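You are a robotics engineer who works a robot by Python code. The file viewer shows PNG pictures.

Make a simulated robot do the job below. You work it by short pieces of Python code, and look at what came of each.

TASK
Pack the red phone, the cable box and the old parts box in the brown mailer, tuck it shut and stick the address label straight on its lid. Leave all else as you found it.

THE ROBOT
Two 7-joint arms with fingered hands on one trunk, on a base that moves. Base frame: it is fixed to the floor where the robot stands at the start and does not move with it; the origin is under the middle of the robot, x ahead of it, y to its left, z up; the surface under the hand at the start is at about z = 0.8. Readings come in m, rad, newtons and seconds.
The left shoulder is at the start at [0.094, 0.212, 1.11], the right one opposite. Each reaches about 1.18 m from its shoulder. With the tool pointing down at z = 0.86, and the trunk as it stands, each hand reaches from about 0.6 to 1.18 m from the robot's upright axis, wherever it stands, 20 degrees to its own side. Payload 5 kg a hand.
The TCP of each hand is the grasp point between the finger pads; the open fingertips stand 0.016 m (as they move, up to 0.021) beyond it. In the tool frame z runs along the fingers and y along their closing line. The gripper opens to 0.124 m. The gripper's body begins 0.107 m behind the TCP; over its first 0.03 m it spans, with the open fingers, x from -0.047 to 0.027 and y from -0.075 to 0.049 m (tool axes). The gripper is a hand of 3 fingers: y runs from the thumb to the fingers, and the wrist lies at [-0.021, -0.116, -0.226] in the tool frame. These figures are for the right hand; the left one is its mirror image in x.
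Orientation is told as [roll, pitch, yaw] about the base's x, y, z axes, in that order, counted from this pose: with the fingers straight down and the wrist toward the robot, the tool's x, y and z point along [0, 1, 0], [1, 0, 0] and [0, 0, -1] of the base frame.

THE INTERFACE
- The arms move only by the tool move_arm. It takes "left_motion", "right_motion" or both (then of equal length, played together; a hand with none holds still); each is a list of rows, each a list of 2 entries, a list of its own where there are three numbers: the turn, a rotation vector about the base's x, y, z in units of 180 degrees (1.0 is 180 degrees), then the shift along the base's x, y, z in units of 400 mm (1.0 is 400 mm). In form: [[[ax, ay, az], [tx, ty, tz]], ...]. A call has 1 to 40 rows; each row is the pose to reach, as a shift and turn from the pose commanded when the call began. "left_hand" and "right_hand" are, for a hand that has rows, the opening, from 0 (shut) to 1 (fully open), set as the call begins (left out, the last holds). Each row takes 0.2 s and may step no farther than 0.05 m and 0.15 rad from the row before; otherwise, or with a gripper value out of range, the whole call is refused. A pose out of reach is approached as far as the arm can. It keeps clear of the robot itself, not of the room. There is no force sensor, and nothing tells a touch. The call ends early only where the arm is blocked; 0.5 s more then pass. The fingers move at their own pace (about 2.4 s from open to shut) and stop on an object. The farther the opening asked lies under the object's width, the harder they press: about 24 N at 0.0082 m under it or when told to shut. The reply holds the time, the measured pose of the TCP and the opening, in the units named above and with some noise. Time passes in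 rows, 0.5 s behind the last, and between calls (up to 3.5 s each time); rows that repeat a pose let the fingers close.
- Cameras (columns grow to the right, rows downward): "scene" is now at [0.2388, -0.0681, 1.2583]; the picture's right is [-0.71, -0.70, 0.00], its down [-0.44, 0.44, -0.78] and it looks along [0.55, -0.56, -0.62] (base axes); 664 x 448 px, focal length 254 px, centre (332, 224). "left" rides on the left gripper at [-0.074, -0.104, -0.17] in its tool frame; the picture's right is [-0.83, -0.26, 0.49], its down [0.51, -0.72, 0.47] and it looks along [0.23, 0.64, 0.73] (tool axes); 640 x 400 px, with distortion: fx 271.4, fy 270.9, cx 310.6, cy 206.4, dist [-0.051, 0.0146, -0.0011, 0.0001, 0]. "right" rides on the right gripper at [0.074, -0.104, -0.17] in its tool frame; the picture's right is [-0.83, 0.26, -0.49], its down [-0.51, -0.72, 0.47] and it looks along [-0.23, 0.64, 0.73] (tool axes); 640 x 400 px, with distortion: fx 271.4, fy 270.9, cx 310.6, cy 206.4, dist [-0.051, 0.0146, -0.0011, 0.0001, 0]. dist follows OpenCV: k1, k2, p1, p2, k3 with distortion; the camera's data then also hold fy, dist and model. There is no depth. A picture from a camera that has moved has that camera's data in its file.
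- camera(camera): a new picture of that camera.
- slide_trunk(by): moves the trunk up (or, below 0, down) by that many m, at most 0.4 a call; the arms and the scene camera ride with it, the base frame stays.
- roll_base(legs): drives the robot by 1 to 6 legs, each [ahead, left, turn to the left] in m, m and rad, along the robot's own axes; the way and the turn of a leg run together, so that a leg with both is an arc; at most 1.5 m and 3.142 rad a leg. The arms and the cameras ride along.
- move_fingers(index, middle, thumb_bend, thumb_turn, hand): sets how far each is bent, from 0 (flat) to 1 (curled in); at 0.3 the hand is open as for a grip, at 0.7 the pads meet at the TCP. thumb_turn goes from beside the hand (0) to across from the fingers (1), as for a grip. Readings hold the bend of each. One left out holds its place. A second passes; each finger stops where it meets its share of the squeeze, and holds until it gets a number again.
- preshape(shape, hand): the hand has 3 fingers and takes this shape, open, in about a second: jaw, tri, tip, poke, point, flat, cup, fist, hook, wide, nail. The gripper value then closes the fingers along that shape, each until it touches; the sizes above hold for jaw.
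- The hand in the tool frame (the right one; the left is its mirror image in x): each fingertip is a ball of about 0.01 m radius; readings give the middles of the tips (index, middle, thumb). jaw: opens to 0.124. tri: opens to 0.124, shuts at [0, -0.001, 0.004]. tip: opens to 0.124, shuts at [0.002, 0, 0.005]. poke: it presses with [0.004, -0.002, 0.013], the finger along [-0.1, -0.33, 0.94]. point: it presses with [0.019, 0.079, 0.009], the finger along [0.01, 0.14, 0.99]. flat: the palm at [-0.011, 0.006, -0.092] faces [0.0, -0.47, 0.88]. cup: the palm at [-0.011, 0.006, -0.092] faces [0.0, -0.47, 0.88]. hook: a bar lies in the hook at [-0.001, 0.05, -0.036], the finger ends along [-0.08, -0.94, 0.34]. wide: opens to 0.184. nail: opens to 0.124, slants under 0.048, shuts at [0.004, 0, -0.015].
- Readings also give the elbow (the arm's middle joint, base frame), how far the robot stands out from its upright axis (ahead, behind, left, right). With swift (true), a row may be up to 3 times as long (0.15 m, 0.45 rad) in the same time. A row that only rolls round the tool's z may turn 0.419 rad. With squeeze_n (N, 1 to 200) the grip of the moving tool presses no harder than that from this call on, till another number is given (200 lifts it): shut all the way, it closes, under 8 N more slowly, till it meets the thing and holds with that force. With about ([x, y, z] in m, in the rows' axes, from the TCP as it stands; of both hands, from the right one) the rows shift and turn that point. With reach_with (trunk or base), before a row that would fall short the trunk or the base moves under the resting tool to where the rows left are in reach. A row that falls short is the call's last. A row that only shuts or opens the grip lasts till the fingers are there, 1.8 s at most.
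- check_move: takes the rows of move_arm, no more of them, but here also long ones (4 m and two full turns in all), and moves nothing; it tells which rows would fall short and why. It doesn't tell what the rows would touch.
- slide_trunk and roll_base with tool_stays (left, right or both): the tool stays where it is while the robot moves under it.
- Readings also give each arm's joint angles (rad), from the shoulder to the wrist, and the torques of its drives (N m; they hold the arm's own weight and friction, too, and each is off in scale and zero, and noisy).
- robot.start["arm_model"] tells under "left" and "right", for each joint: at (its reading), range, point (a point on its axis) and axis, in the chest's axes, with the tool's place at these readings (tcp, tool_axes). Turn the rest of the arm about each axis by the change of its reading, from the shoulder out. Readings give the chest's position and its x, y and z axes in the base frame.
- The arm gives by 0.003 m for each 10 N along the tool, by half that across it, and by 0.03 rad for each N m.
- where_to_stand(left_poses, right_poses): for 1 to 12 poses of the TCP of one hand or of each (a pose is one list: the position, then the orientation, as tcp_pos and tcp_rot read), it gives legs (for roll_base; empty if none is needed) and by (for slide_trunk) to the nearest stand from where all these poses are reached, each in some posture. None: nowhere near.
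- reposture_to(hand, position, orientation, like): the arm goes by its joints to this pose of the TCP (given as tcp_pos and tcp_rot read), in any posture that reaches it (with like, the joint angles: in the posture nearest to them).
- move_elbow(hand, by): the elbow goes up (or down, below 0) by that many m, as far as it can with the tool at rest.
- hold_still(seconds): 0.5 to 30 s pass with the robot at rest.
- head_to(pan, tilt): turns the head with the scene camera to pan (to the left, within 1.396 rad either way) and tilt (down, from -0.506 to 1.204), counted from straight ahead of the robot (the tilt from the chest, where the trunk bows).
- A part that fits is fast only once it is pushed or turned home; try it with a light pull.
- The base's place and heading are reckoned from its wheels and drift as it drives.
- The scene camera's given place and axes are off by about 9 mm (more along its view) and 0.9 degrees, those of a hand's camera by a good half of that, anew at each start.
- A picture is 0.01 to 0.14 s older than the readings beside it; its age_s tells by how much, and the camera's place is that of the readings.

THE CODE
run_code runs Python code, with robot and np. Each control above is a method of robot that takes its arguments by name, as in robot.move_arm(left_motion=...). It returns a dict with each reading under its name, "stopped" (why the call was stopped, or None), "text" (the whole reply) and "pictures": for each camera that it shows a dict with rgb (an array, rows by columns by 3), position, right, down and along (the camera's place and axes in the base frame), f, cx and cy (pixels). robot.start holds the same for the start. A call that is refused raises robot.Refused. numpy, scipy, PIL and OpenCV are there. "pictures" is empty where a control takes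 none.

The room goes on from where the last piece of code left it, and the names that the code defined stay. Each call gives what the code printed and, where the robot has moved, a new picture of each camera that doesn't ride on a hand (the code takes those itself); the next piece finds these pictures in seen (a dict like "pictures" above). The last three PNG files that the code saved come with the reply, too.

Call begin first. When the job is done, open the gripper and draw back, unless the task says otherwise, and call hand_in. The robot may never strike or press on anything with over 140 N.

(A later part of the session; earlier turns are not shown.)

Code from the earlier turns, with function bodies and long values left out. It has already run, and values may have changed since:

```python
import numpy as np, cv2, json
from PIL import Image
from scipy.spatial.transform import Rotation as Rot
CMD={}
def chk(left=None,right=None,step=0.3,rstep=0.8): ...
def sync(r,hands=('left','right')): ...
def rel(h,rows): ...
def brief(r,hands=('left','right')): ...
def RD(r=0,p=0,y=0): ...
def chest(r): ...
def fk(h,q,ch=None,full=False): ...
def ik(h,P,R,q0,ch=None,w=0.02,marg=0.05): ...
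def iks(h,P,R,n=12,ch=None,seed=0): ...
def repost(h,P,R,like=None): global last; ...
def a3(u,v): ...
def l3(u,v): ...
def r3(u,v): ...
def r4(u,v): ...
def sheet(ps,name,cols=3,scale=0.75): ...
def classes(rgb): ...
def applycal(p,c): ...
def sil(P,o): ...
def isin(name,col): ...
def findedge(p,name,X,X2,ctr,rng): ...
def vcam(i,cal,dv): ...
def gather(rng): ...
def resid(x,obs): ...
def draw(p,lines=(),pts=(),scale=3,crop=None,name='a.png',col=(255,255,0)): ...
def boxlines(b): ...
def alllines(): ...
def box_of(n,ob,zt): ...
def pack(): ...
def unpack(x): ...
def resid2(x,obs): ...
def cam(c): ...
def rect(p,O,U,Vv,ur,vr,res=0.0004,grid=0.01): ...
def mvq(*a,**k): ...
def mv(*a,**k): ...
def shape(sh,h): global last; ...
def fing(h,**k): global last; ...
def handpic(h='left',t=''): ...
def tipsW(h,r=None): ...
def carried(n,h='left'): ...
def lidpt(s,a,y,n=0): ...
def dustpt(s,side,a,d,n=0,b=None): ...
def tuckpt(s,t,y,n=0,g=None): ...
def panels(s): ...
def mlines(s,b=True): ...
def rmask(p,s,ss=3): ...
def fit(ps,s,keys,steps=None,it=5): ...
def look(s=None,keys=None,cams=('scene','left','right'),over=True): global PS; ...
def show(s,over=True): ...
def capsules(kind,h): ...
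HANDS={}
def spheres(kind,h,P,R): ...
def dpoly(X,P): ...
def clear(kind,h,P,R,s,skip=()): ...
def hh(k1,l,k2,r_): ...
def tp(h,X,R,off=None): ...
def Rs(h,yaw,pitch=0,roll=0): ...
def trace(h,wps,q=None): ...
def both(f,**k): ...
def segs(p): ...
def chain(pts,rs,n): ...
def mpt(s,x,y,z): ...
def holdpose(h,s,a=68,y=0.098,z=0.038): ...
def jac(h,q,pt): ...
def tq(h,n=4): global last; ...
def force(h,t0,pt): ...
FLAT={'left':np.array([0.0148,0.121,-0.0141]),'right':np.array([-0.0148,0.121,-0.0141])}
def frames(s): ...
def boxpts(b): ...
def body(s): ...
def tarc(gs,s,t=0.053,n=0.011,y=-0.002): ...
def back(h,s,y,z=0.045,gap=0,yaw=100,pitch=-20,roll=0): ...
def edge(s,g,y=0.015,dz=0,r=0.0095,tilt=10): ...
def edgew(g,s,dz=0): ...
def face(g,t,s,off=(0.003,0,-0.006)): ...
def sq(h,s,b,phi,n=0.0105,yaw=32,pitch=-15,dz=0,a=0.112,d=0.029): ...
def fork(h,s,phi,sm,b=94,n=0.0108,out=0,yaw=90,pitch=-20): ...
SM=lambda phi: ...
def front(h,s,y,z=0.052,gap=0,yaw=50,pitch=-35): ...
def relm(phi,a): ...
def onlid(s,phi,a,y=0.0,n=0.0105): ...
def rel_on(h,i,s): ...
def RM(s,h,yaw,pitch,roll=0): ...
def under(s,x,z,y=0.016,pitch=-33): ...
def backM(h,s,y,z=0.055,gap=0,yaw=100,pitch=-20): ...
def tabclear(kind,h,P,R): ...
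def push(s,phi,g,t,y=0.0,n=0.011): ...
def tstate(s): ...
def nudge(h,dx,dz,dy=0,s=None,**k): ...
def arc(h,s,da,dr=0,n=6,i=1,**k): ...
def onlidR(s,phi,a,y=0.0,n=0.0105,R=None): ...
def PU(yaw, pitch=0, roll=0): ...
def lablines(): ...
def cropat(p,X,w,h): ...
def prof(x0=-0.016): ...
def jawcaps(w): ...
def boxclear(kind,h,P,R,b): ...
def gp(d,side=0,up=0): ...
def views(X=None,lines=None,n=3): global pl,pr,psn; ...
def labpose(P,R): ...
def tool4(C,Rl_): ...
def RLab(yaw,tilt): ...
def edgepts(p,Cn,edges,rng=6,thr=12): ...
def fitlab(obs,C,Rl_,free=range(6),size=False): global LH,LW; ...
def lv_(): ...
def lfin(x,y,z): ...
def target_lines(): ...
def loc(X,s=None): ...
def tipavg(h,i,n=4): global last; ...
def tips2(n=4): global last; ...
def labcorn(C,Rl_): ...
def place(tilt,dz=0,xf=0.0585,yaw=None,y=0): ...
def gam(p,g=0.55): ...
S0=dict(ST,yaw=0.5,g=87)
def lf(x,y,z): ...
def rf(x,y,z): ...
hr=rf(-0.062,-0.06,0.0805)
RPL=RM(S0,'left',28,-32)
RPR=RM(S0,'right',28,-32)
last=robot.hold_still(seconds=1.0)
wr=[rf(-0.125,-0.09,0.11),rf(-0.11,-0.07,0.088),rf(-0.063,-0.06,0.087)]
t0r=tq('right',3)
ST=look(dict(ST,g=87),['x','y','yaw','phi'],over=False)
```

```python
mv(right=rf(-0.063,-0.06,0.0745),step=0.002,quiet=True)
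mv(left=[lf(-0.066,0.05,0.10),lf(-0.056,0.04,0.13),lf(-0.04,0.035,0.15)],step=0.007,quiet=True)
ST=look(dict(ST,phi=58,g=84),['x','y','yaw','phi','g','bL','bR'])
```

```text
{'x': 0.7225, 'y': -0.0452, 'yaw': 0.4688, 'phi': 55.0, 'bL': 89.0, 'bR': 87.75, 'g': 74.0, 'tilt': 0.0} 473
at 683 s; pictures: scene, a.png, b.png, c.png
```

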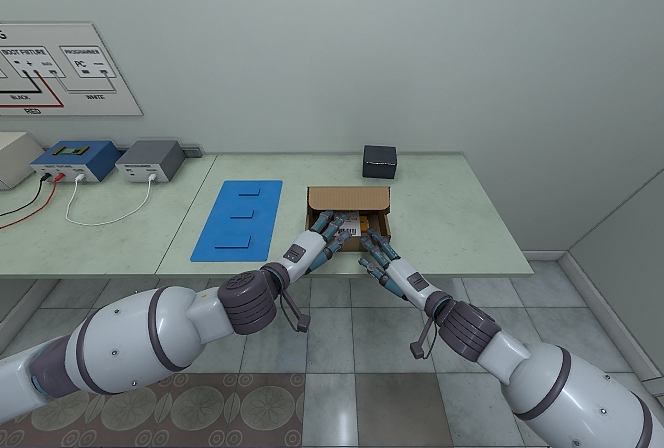

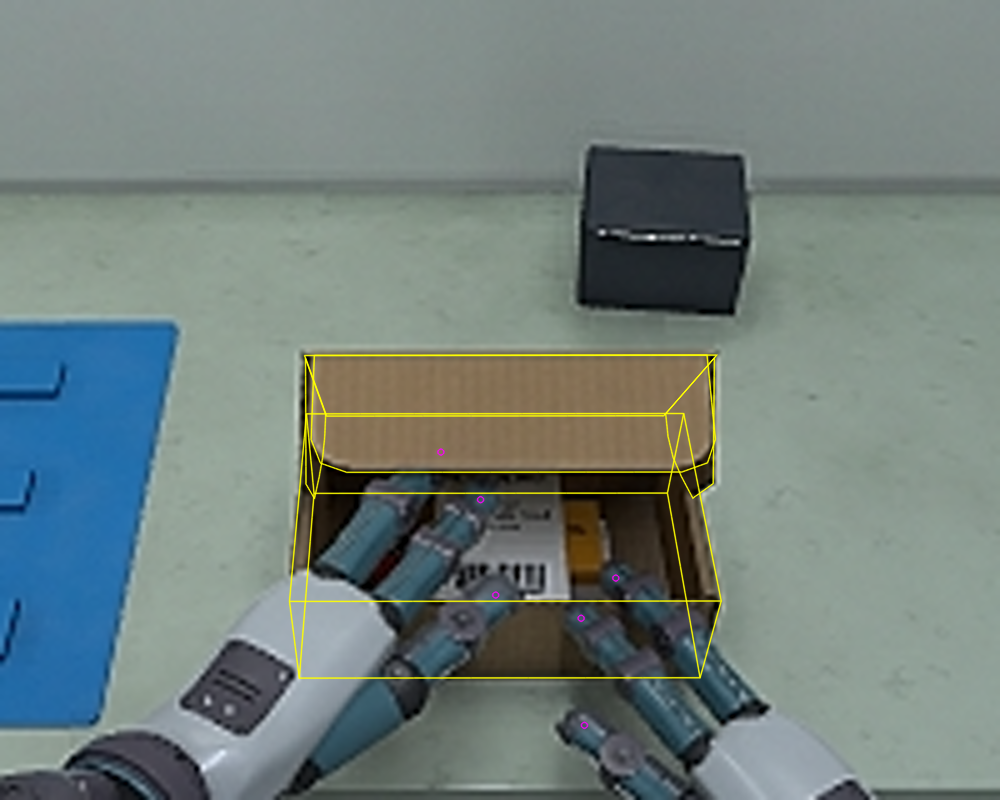

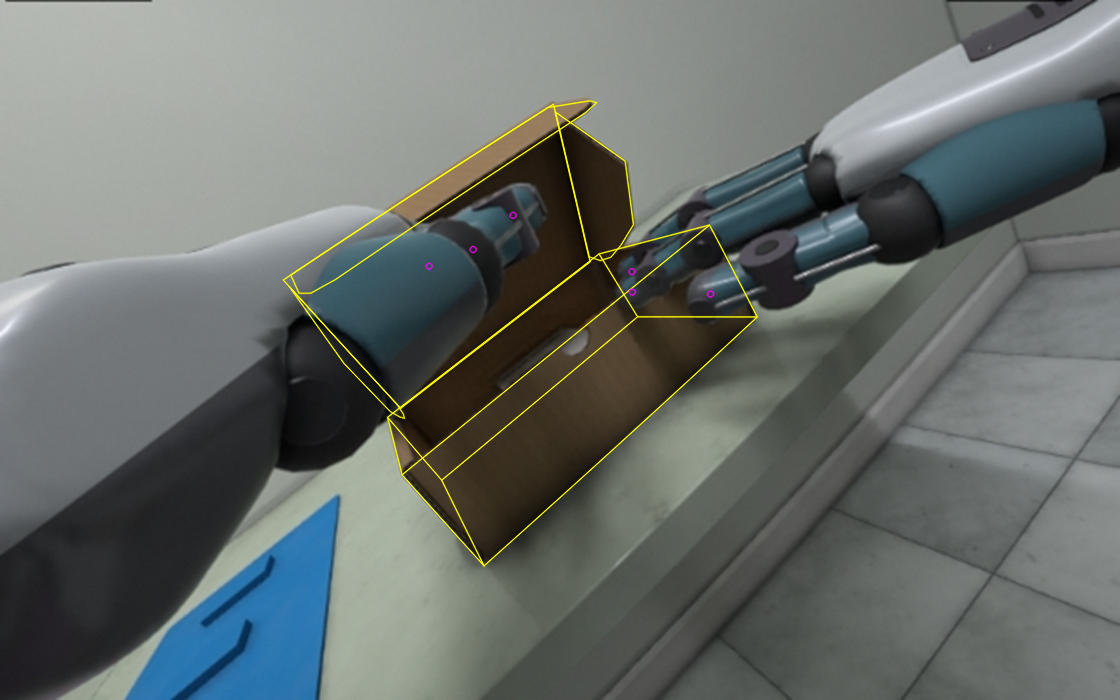

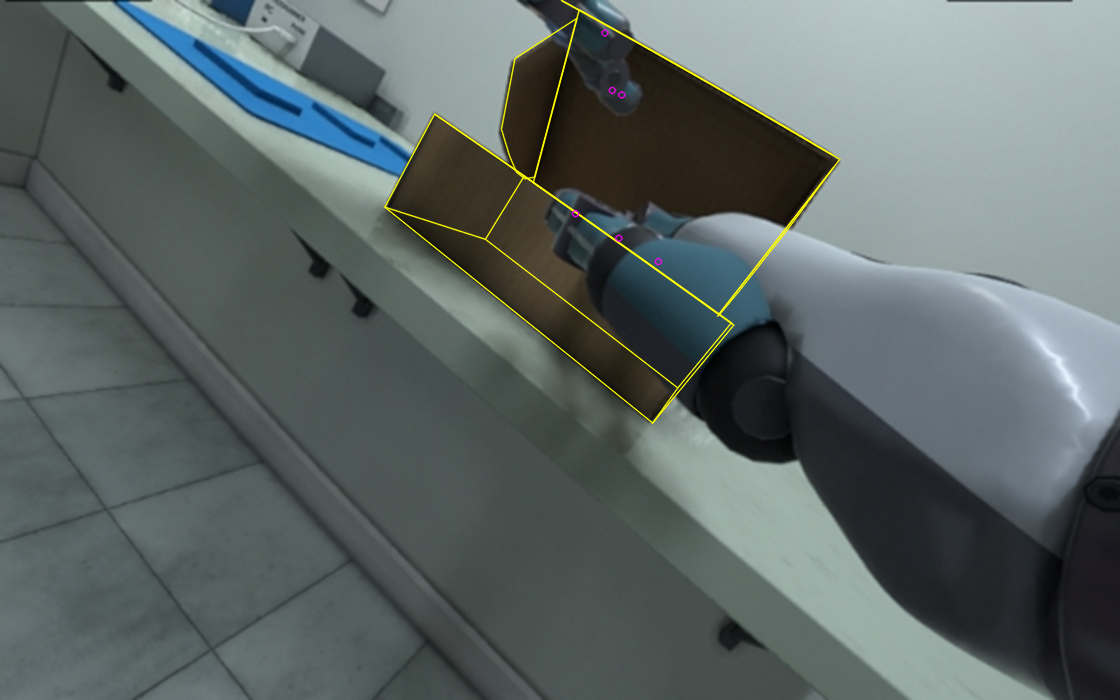

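```python
def inl(ph,a=0.105,y=0.025,n=-0.011): return tp('left',lidpt(dict(S0,phi=ph),a,y,n),RPL,FLAT['left'])
mv(left=[lf(-0.02,0.03,0.152),inl(58)]+[inl(ph) for ph in (64,70,76,82,88,94)],step=0.008,quiet=True)
last=robot.hold_still(seconds=2)
ST=look(dict(ST,phi=92,g=80),['x','y','yaw','phi','g','bL','bR'],over=False)
mv(left=[inl(ph) for ph in (88,80,72,64)]+[lf(-0.05,0.035,0.15)],step=0.01,quiet=True)
ST=look(dict(ST,phi=70),['x','y','yaw','phi','g','bL','bR'])
```

```text
{'x': 0.7213, 'y': -0.0445, 'yaw': 0.4688, 'phi': 95.0, 'bL': 72.75, 'bR': 72.75, 'g': 78.125, 'tilt': 0.0} 1121
{'x': 0.725, 'y': -0.044, 'yaw': 0.4688, 'phi': 82.0, 'bL': 73.375, 'bR': 72.75, 'g': 78.125, 'tilt': 0.0} 513
at 693 s; pictures: scene, a.png, b.png, c.png
```

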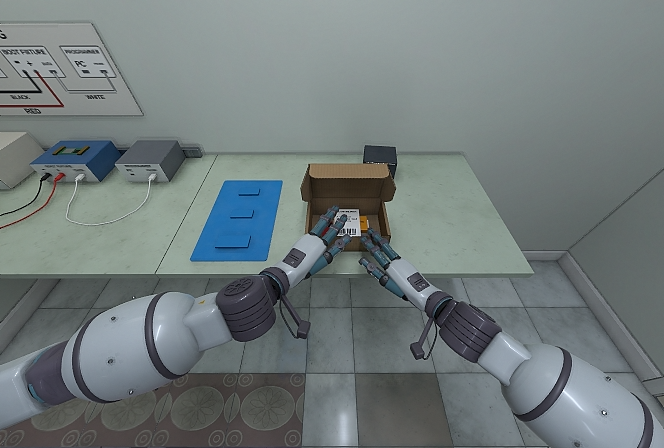

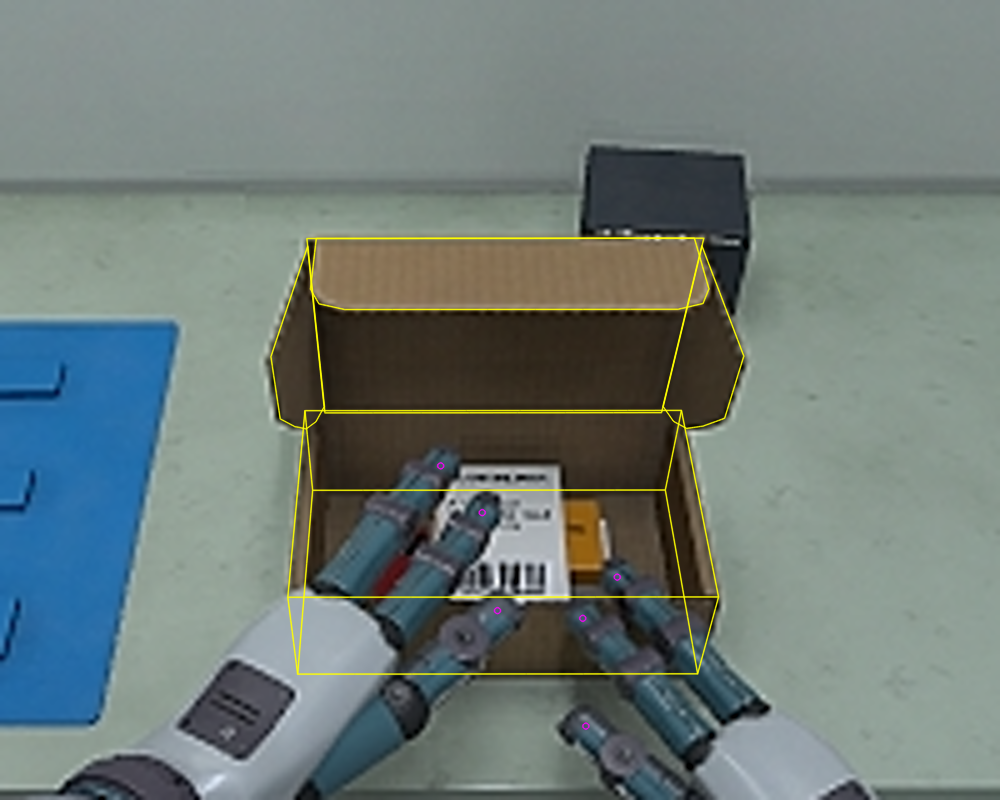

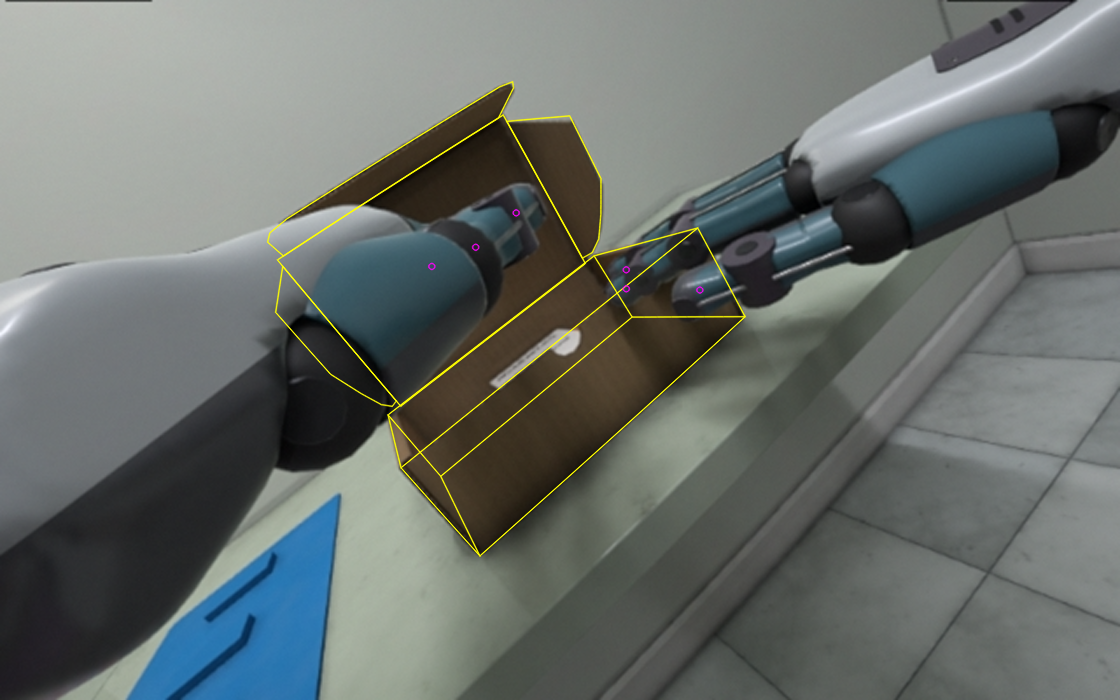

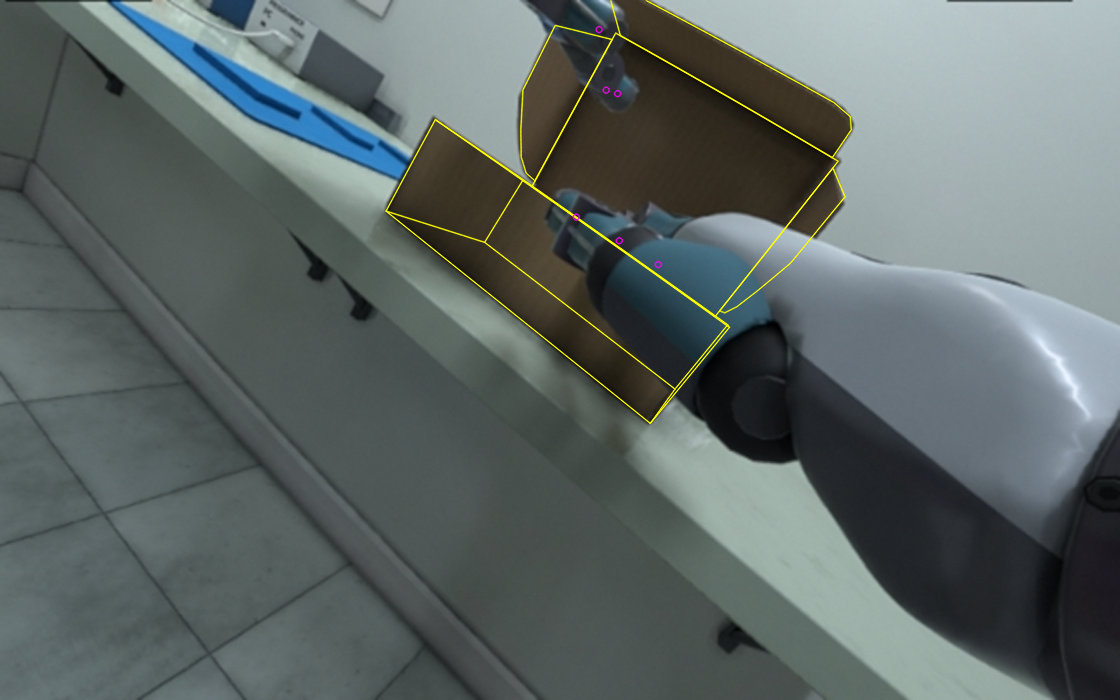

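```python
mv(right=rf(-0.063,-0.06,0.09),step=0.004,quiet=True)
mv(left=[lf(-0.11,0.08,0.16),(np.array([0.58,0.17,0.95]),Rs('left',45,-22))],right=[rf(-0.10,-0.09,0.14),(np.array([0.57,-0.26,0.96]),Rs('right',45,-15))],step=0.03,quiet=True)
shape('tip','right'); shape('point','left')
wl=(np.array([0.72,0.15,0.96]),Rs('left',85,-5)); wr=(np.array([0.66,-0.14,0.99]),Rs('right',88,0,-15))
trace('left',[wl]); trace('right',[wr]); print(clear('point','left',*wl,ST),clear('wide','right',*wr,ST))
mv(left=wl,right=wr,rh=0.85,step=0.03)
ST=look(ST,['x','y','yaw','phi','g','bL','bR']); print(last['right_fingertips'],last['right_bend'])
```

```text
left [ 1.52  0.84 -1.07  1.66  1.79 -1.19 -0.84] marg 0.81 0.0 0.0
right [ 1.35  0.91 -0.86  2.01  1.47 -1.21 -0.7 ] marg 0.5 0.0 0.0
{'L': (3, 'idx1')} {}
left pos [0.7206 0.1497 0.9593] rpy [ -0.1  -5.  -85. ] w 0.0 err [ 0.0006 -0.0003 -0.0007] rerr [0.  0.1 0. ] j [1.726, 0.887, -1.389, 1.651, 1.951, -1.04, -0.899] elb [0.3814 0.5598 1.1837]
right pos [ 0.6609 -0.1404  0.9909] rpy [-15.    0.4  88. ] w 0.1051 err [ 0.0009 -0.0004  0.0009] rerr [-0.4  0.1  0. ] j [1.307, 0.883, -0.817, 2.005, 1.447, -1.243, -0.712] elb [ 0.3309 -0.5684  1.0821]
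t 700.0 stopped None
{'x': 0.7235, 'y': -0.0447, 'yaw': 0.4688, 'phi': 82.0, 'bL': 73.375, 'bR': 75.25, 'g': 79.375, 'tilt': 0.0} 680
[[-0.0001, 0.0622, 0.0053], [-0.0131, -0.0041, -0.0572], [-0.0002, -0.0631, 0.0034]] [0.35, 0.93, 0.37, 0.98]
at 700 s; pictures: scene, a.png, b.png, c.png
```

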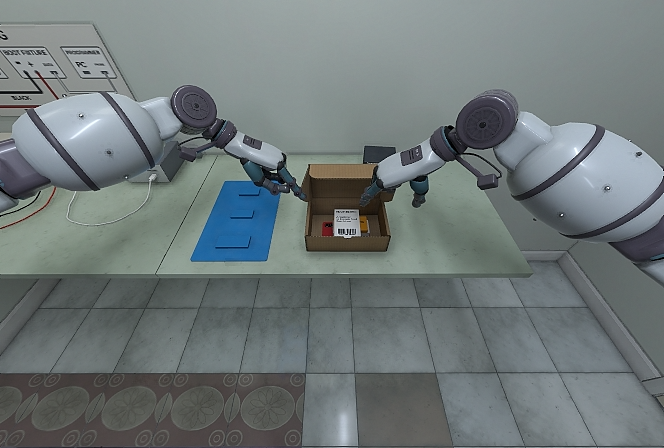

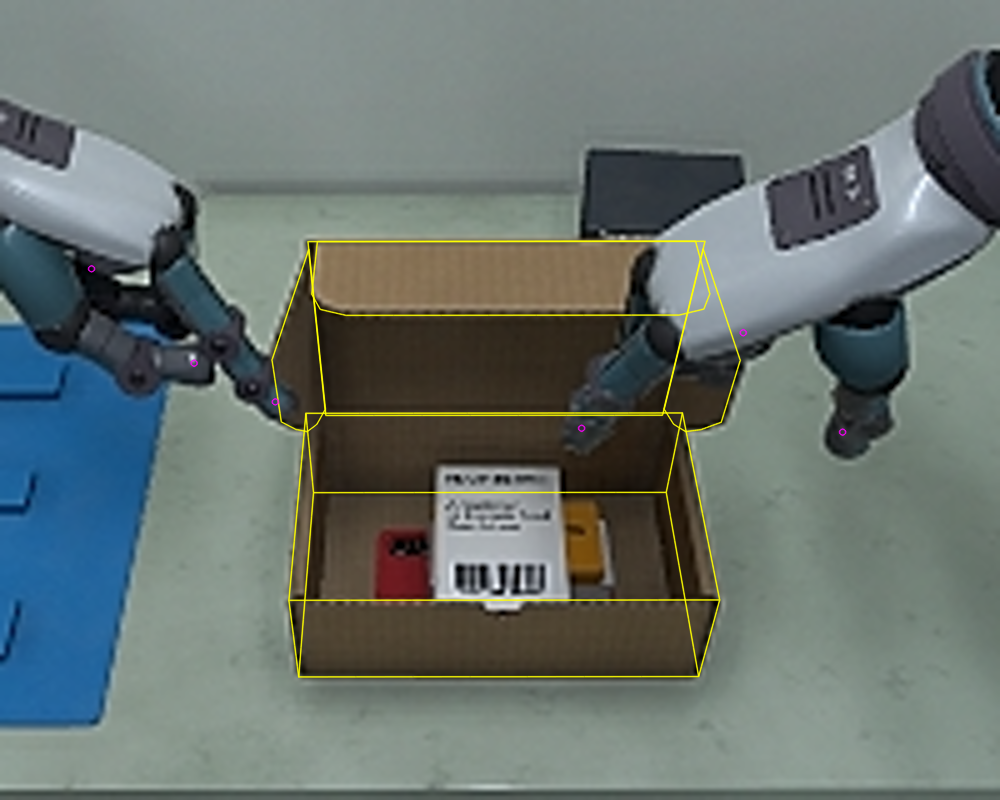

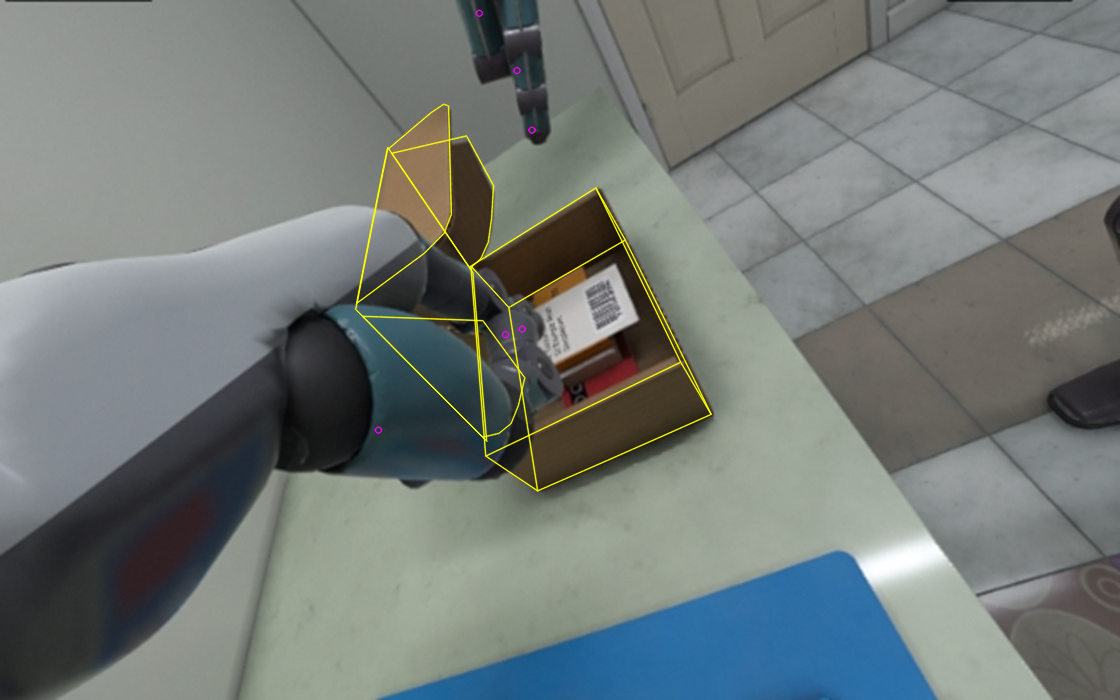

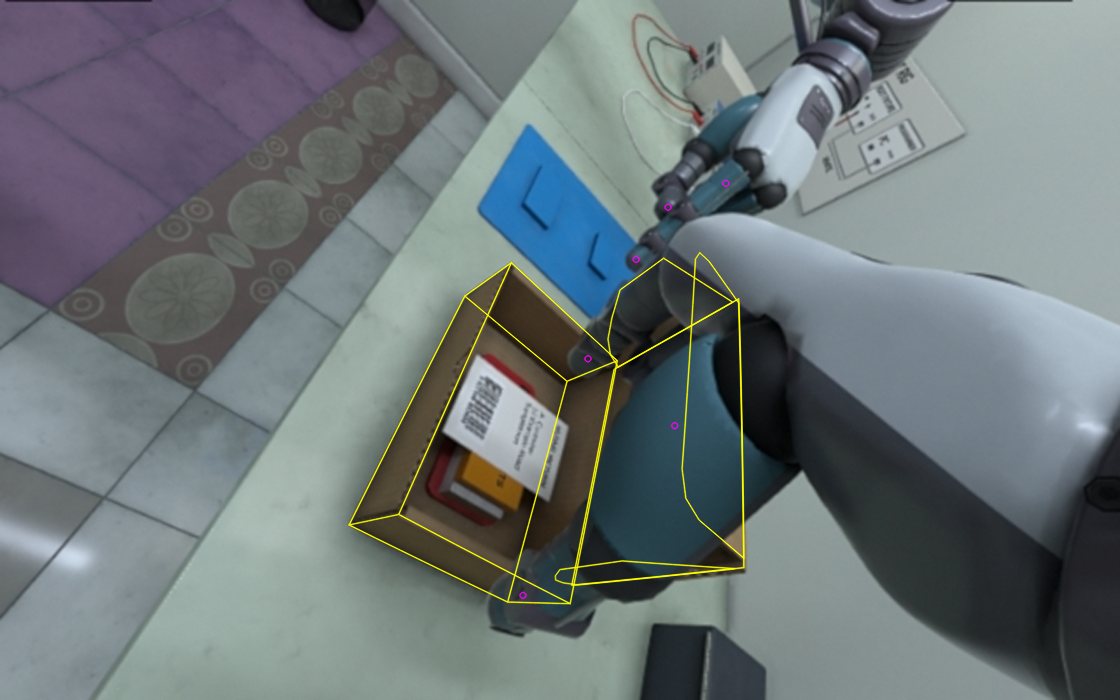

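```python
mv(left=(np.array([0.705,0.155,0.955]),Rs('left',88,-5)),quiet=True)
res=[]
for k in range(4):
    pl=cam('left'); pr=cam('right'); psn=cam('scene')
    C_,R_=(mpt(ST,0.0,0.0,0.0445),RLab(0.5,0)) if not res else res[-1]
    obs=[(pr,[(0,(0.05,0.95)),(1,(0.05,0.95)),(2,(0.05,0.95)),(3,(0.05,0.95))]),(pl,[(0,(0.05,0.55)),(2,(0.4,0.95)),(3,(0.05,0.95))]),(psn,[(0,(0.15,0.95)),(1,(0.05,0.95)),(2,(0.05,0.85))])]
    res.append(fitlab(obs,C_,R_)); last=robot.hold_still(seconds=0.5)
Cm=np.mean([r[0] for r in res],0); Rm=Rot.from_matrix([r[1] for r in res]).mean().as_matrix()
print(Cm.round(4),loc(Cm),Rot.from_matrix(Rm).as_euler('ZYX',degrees=True).round(2))
C,ex,ey,ez,H,es,en=frames(ST)
Image.fromarray(np.hstack([rect(gam(p,0.7),C+ez*(Cm[2]-0.8),-ey,ex,(-0.09,0.09),(-0.08,0.08),res=0.0003) for p in(pl,pr)])).save('a.png')
draw(pl,[labcorn(Cm,Rm)],[],scale=7,crop=cropat(pl,Cm,140,110),name='b.png'); draw(pr,[labcorn(Cm,Rm)],[],scale=7,crop=cropat(pr,Cm,140,120),name='c.png')
```

```text
d mm [-0.1 -2.4 -2.8] deg [-0.17 -0.1  -0.94] rms 0.46 104
d mm [-0.   0.3  0.3] deg [-0.13  0.12  0.07] rms 0.4 104
d mm [-0.2  0.1  0.1] deg [ 0.06  0.01 -0.01] rms 0.34 104
d mm [-0.  -0.   0.1] deg [-0.01 -0.01  0.01] rms 0.33 104
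[ 0.7233 -0.0469  0.842 ] [-0.0002 -0.0021  0.042 ] [-0.39 -0.01 -0.24]
at 703 s; pictures: scene, a.png, b.png, c.png
```

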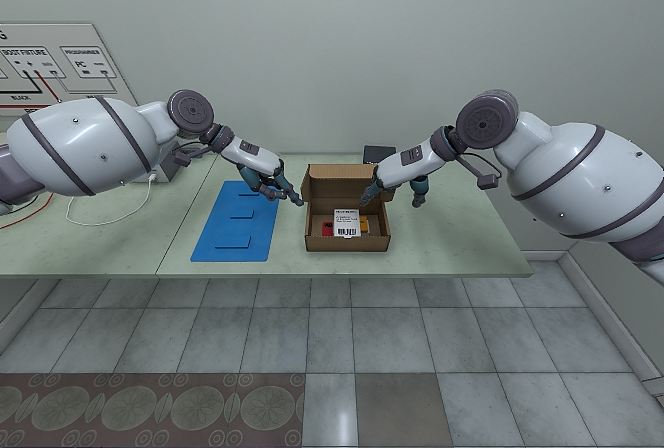

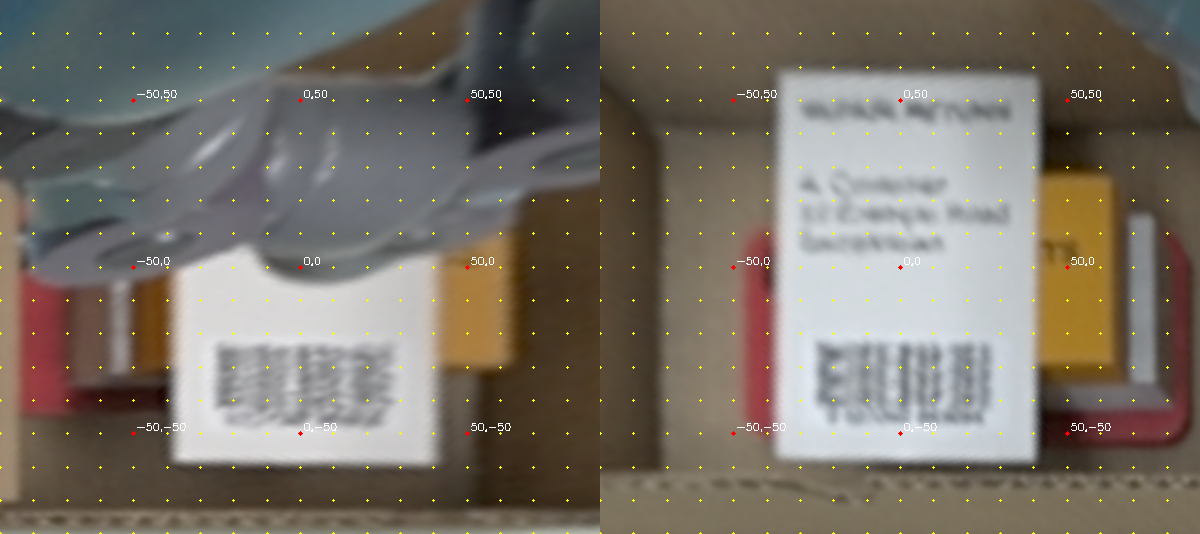

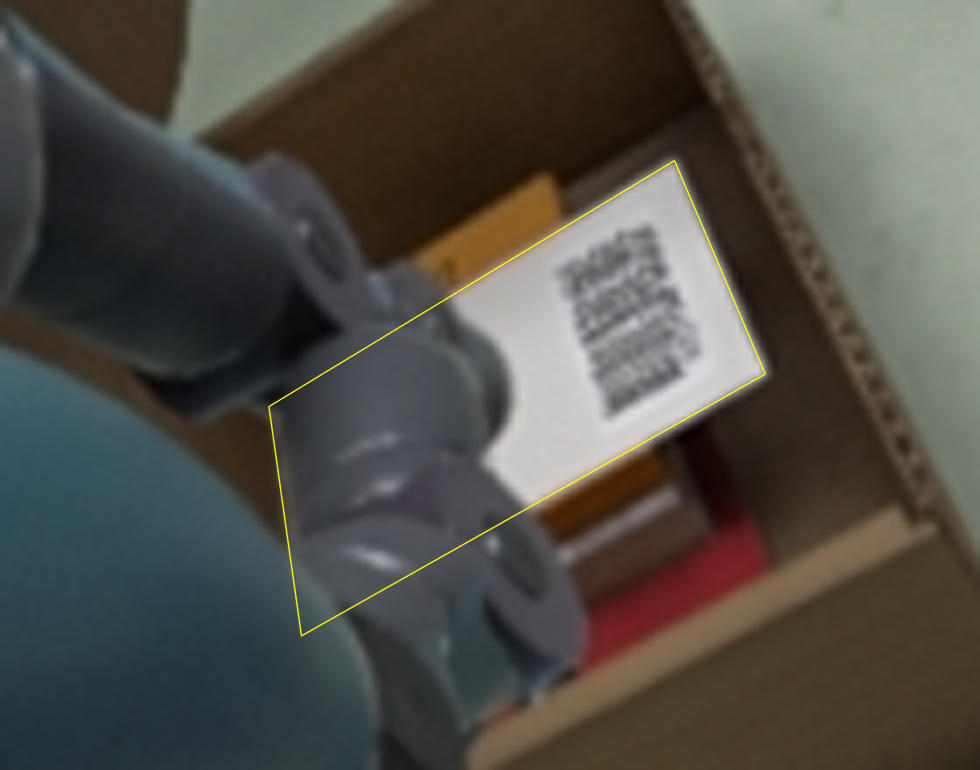

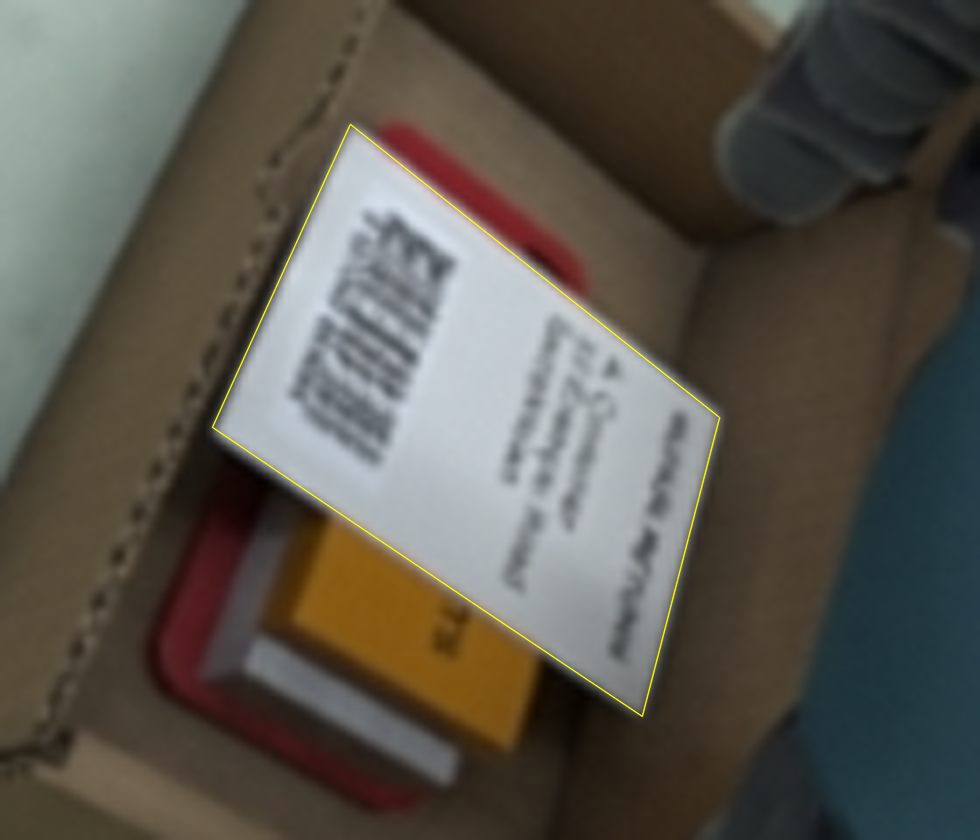

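```python
def tipcaps(w):
    f=w/0.041
    def ch(pts,rs,n): return [(pts[i],pts[i+1],rs[i],n+str(i)) for i in range(len(pts)-1)]
    yt=0.01+w/2
    C_=ch([(0.019,0.039,-0.097),(0.009,0.046+0.0125*f,-0.042-0.003*f),(0.003,yt+0.012,-0.011),(0.0,yt,0.005)],[0.012,0.0105,0.0098],'idx')
    C_+=ch([(-0.013,0.04,-0.095),(-0.014,0.040,-0.036),(-0.014,0.006,-0.036),(-0.013,-0.004,-0.057)],[0.012,0.011,0.01],'mid')
    C_+=ch([(0,-0.035,-0.115),(0,-0.036-0.013*f,-0.062),(0,-yt-0.008,-0.022),(0,-yt,0.003)],[0.019,0.013,0.011],'th')
    return C_
HANDS['tip']=tipcaps(0.095)
LC2,RL2=Cm+np.array([0,0,0.0005]),RLab(-0.3,0)
RE=Rot.from_euler('z',-0.3,degrees=True).as_matrix()@Rs('right',90,0,-9)
def eg(dz,dx=0): return (LC2+RL2@np.array([-0.0425+dx,0,0])+np.array([0,0,dz-0.001])-RE@np.array([0,0,0.0043]),RE)
pb_=[*mpt(ST,-0.001,-0.013,0)[:2],0,0.056,0.102,0.8,0.842]
ws=[eg(0.11,-0.02),eg(0.05,-0.003),eg(0.02),eg(0)]
for w in ws: print(w[0].round(3),clear('tip','right',*w,ST),boxclear('tip','right',*w,pb_),hh('point',CMD['left'],'tip',w))
trace('right',ws)
```

```text
[ 0.66  -0.047  0.956] {} (105, 'th2') (42, 'idx2', 'idx1')
[ 0.677 -0.047  0.896] {'T': (13, 'palm'), 'wF': (23, 'th2')} (43, 'th2') (37, 'idx2', 'idx0')
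[ 0.68  -0.047  0.866] {'T': (15, 'palm'), 'wF': (16, 'idx1')} (14, 'th2') (51, 'idx2', 'idx0')
[ 0.68  -0.047  0.846] {'T': (15, 'wrist'), 'wF': (10, 'idx1')} (3, 'th2') (60, 'idx2', 'palm')
right [ 1.34  0.69 -0.91  1.92  1.39 -1.28 -0.62] marg 0.6 0.0 0.0
right [ 1.29  0.67 -0.94  1.84  1.35 -1.22 -0.71] marg 0.68 0.0 0.0
right [ 1.26  0.67 -0.96  1.8   1.33 -1.18 -0.74] marg 0.71 0.0 0.0
right [ 1.24  0.66 -0.96  1.79  1.32 -1.16 -0.76] marg 0.73 0.0 0.0
at 703 s; pictures: none, as the robot has not moved
```

```python
ws=[eg(0.11,-0.02),eg(0.05,-0.004),eg(0.02,-0.0015),eg(0,-0.0015)]
mv(right=ws[0],left=(np.array([0.70,0.175,0.955]),Rs('left',88,-5)),rh=0.77,step=0.02,quiet=True)
mv(right=ws[1:3],step=0.012,quiet=True); mv(right=ws[3],step=0.004)
def ev(C_=None,R_=None,sc=7):
    global pl,pr,psn
    C_=LC2 if C_ is None else C_; R_=RL2 if R_ is None else R_
    pl=cam('left'); pr=cam('right'); psn=cam('scene'); T_=tipsW('right')[[0,2]]; X=T_.mean(0)*0.6+0.4*C_
    draw(psn,[labcorn(C_,R_)],T_,scale=8,crop=cropat(psn,X,120,90),name='a.png')
    draw(pl,[labcorn(C_,R_)],T_,scale=6,crop=cropat(pl,X,170,130),name='b.png'); draw(pr,[labcorn(C_,R_)],T_,scale=3.5,crop=cropat(pr,X,300,240),name='c.png')
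ev(); print(loc(tipsW('right')[0]),loc(tipsW('right')[2]),last['right_fingertips'])
```

```text
right pos [ 0.6789 -0.048   0.844 ] rpy [-9.   0.2 89.8] w 0.0946 err [ 0.0003 -0.0014 -0.0017] rerr [-0.2  0.   0.1] j [1.239, 0.665, -0.96, 1.792, 1.319, -1.166, -0.757] elb [ 0.3683 -0.4837  1.0089]
t 709.2 stopped None
[-0.0427  0.0545  0.0387] [-0.0441 -0.0617  0.0398] [[-0.0005, 0.0574, 0.0053], [-0.0128, -0.0044, -0.0563], [-0.0006, -0.0588, 0.0045]]
at 709 s; pictures: scene, a.png, b.png, c.png
```

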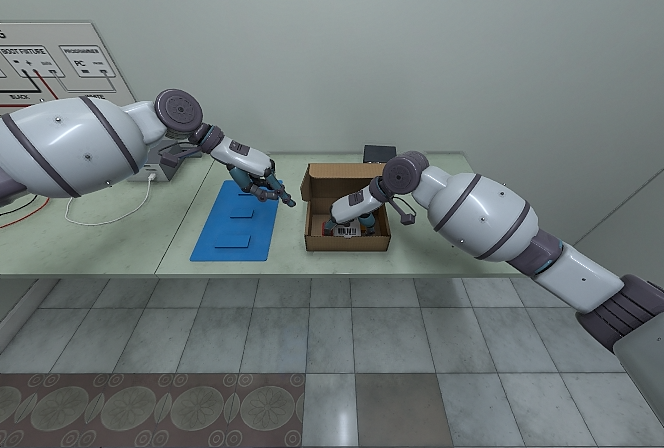

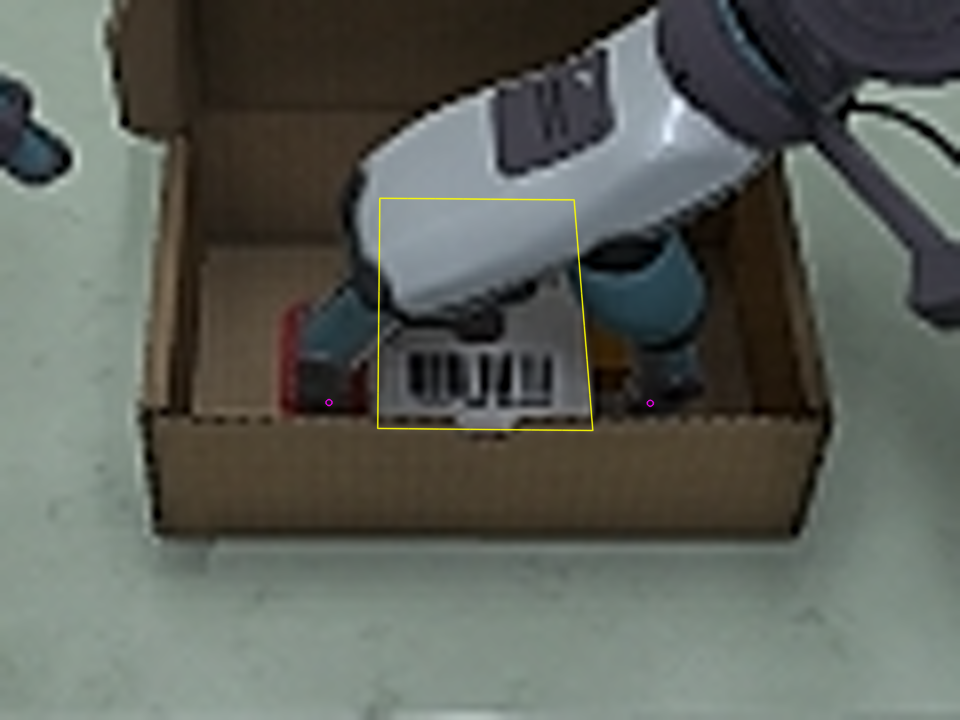

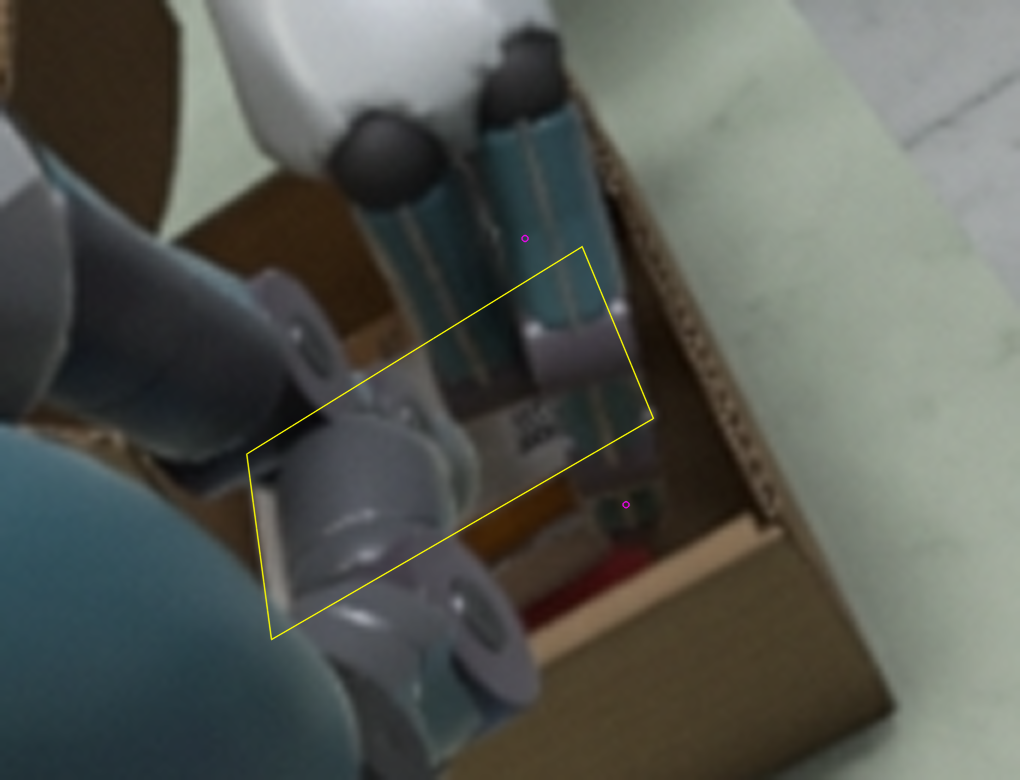

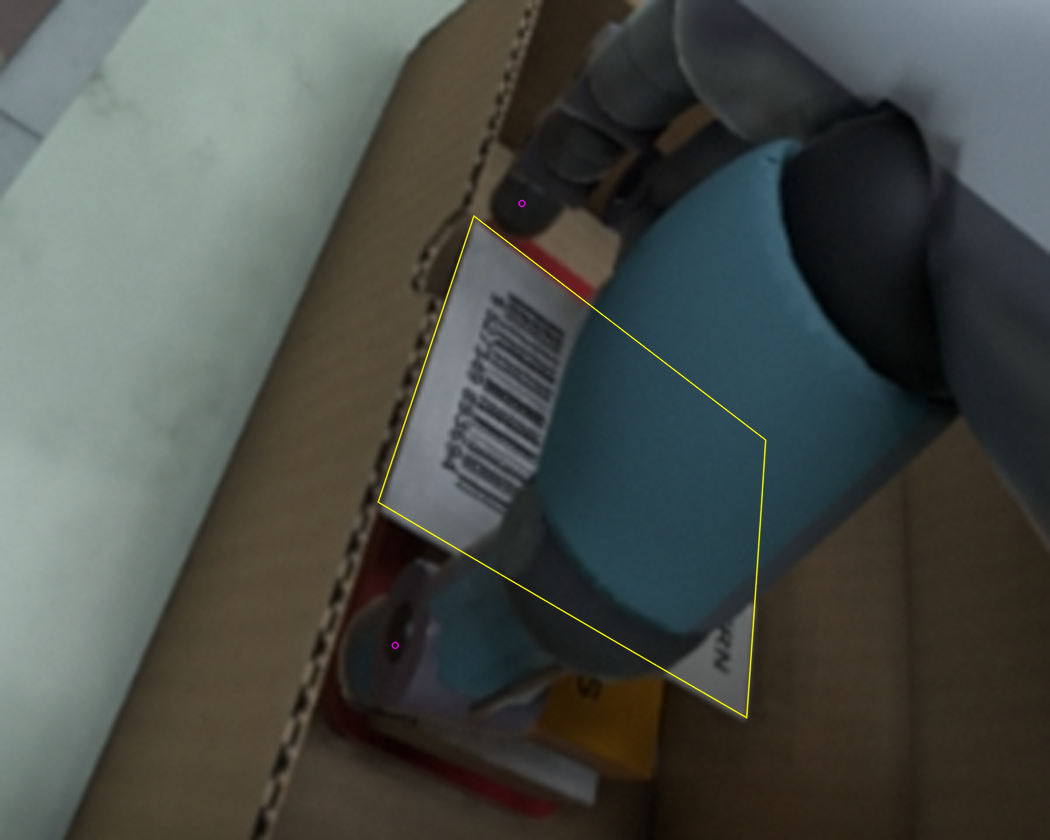

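```python
a=tipavg('right',0); print(loc(a),loc(tipsW('right')[2]))
dz=float(np.clip(0.0415-loc(a)[2],-0.002,0.002))
mv(right=(CMD['right'][0]+np.array([0,0,dz]),RE),quiet=True)
mv(right=CMD['right'],rh=0.0,hold=10,squeeze_n=5)
ev(); print(loc(tipsW('right')[0]),loc(tipsW('right')[2]),last['right_fingertips'])
```

```text
[-0.0424  0.056   0.0399] [-0.0437 -0.0599  0.0414]
right pos [ 0.6791 -0.0482  0.8486] rpy [-9.1  0.3 89.8] w 0.0499 err [ 0.0005 -0.0015  0.0013] rerr [-0.3 -0.1  0.1] j [1.243, 0.665, -0.96, 1.798, 1.318, -1.169, -0.75] elb [ 0.3661 -0.4848  1.0098]
t 715.1 stopped None
[-0.0438  0.029   0.0443] [-0.0453 -0.0393  0.0446] [[0.0004, 0.0321, 0.0041], [-0.0133, -0.0044, -0.0661], [0.0011, -0.0362, 0.0041]]
at 715 s; pictures: scene, a.png, b.png, c.png
```

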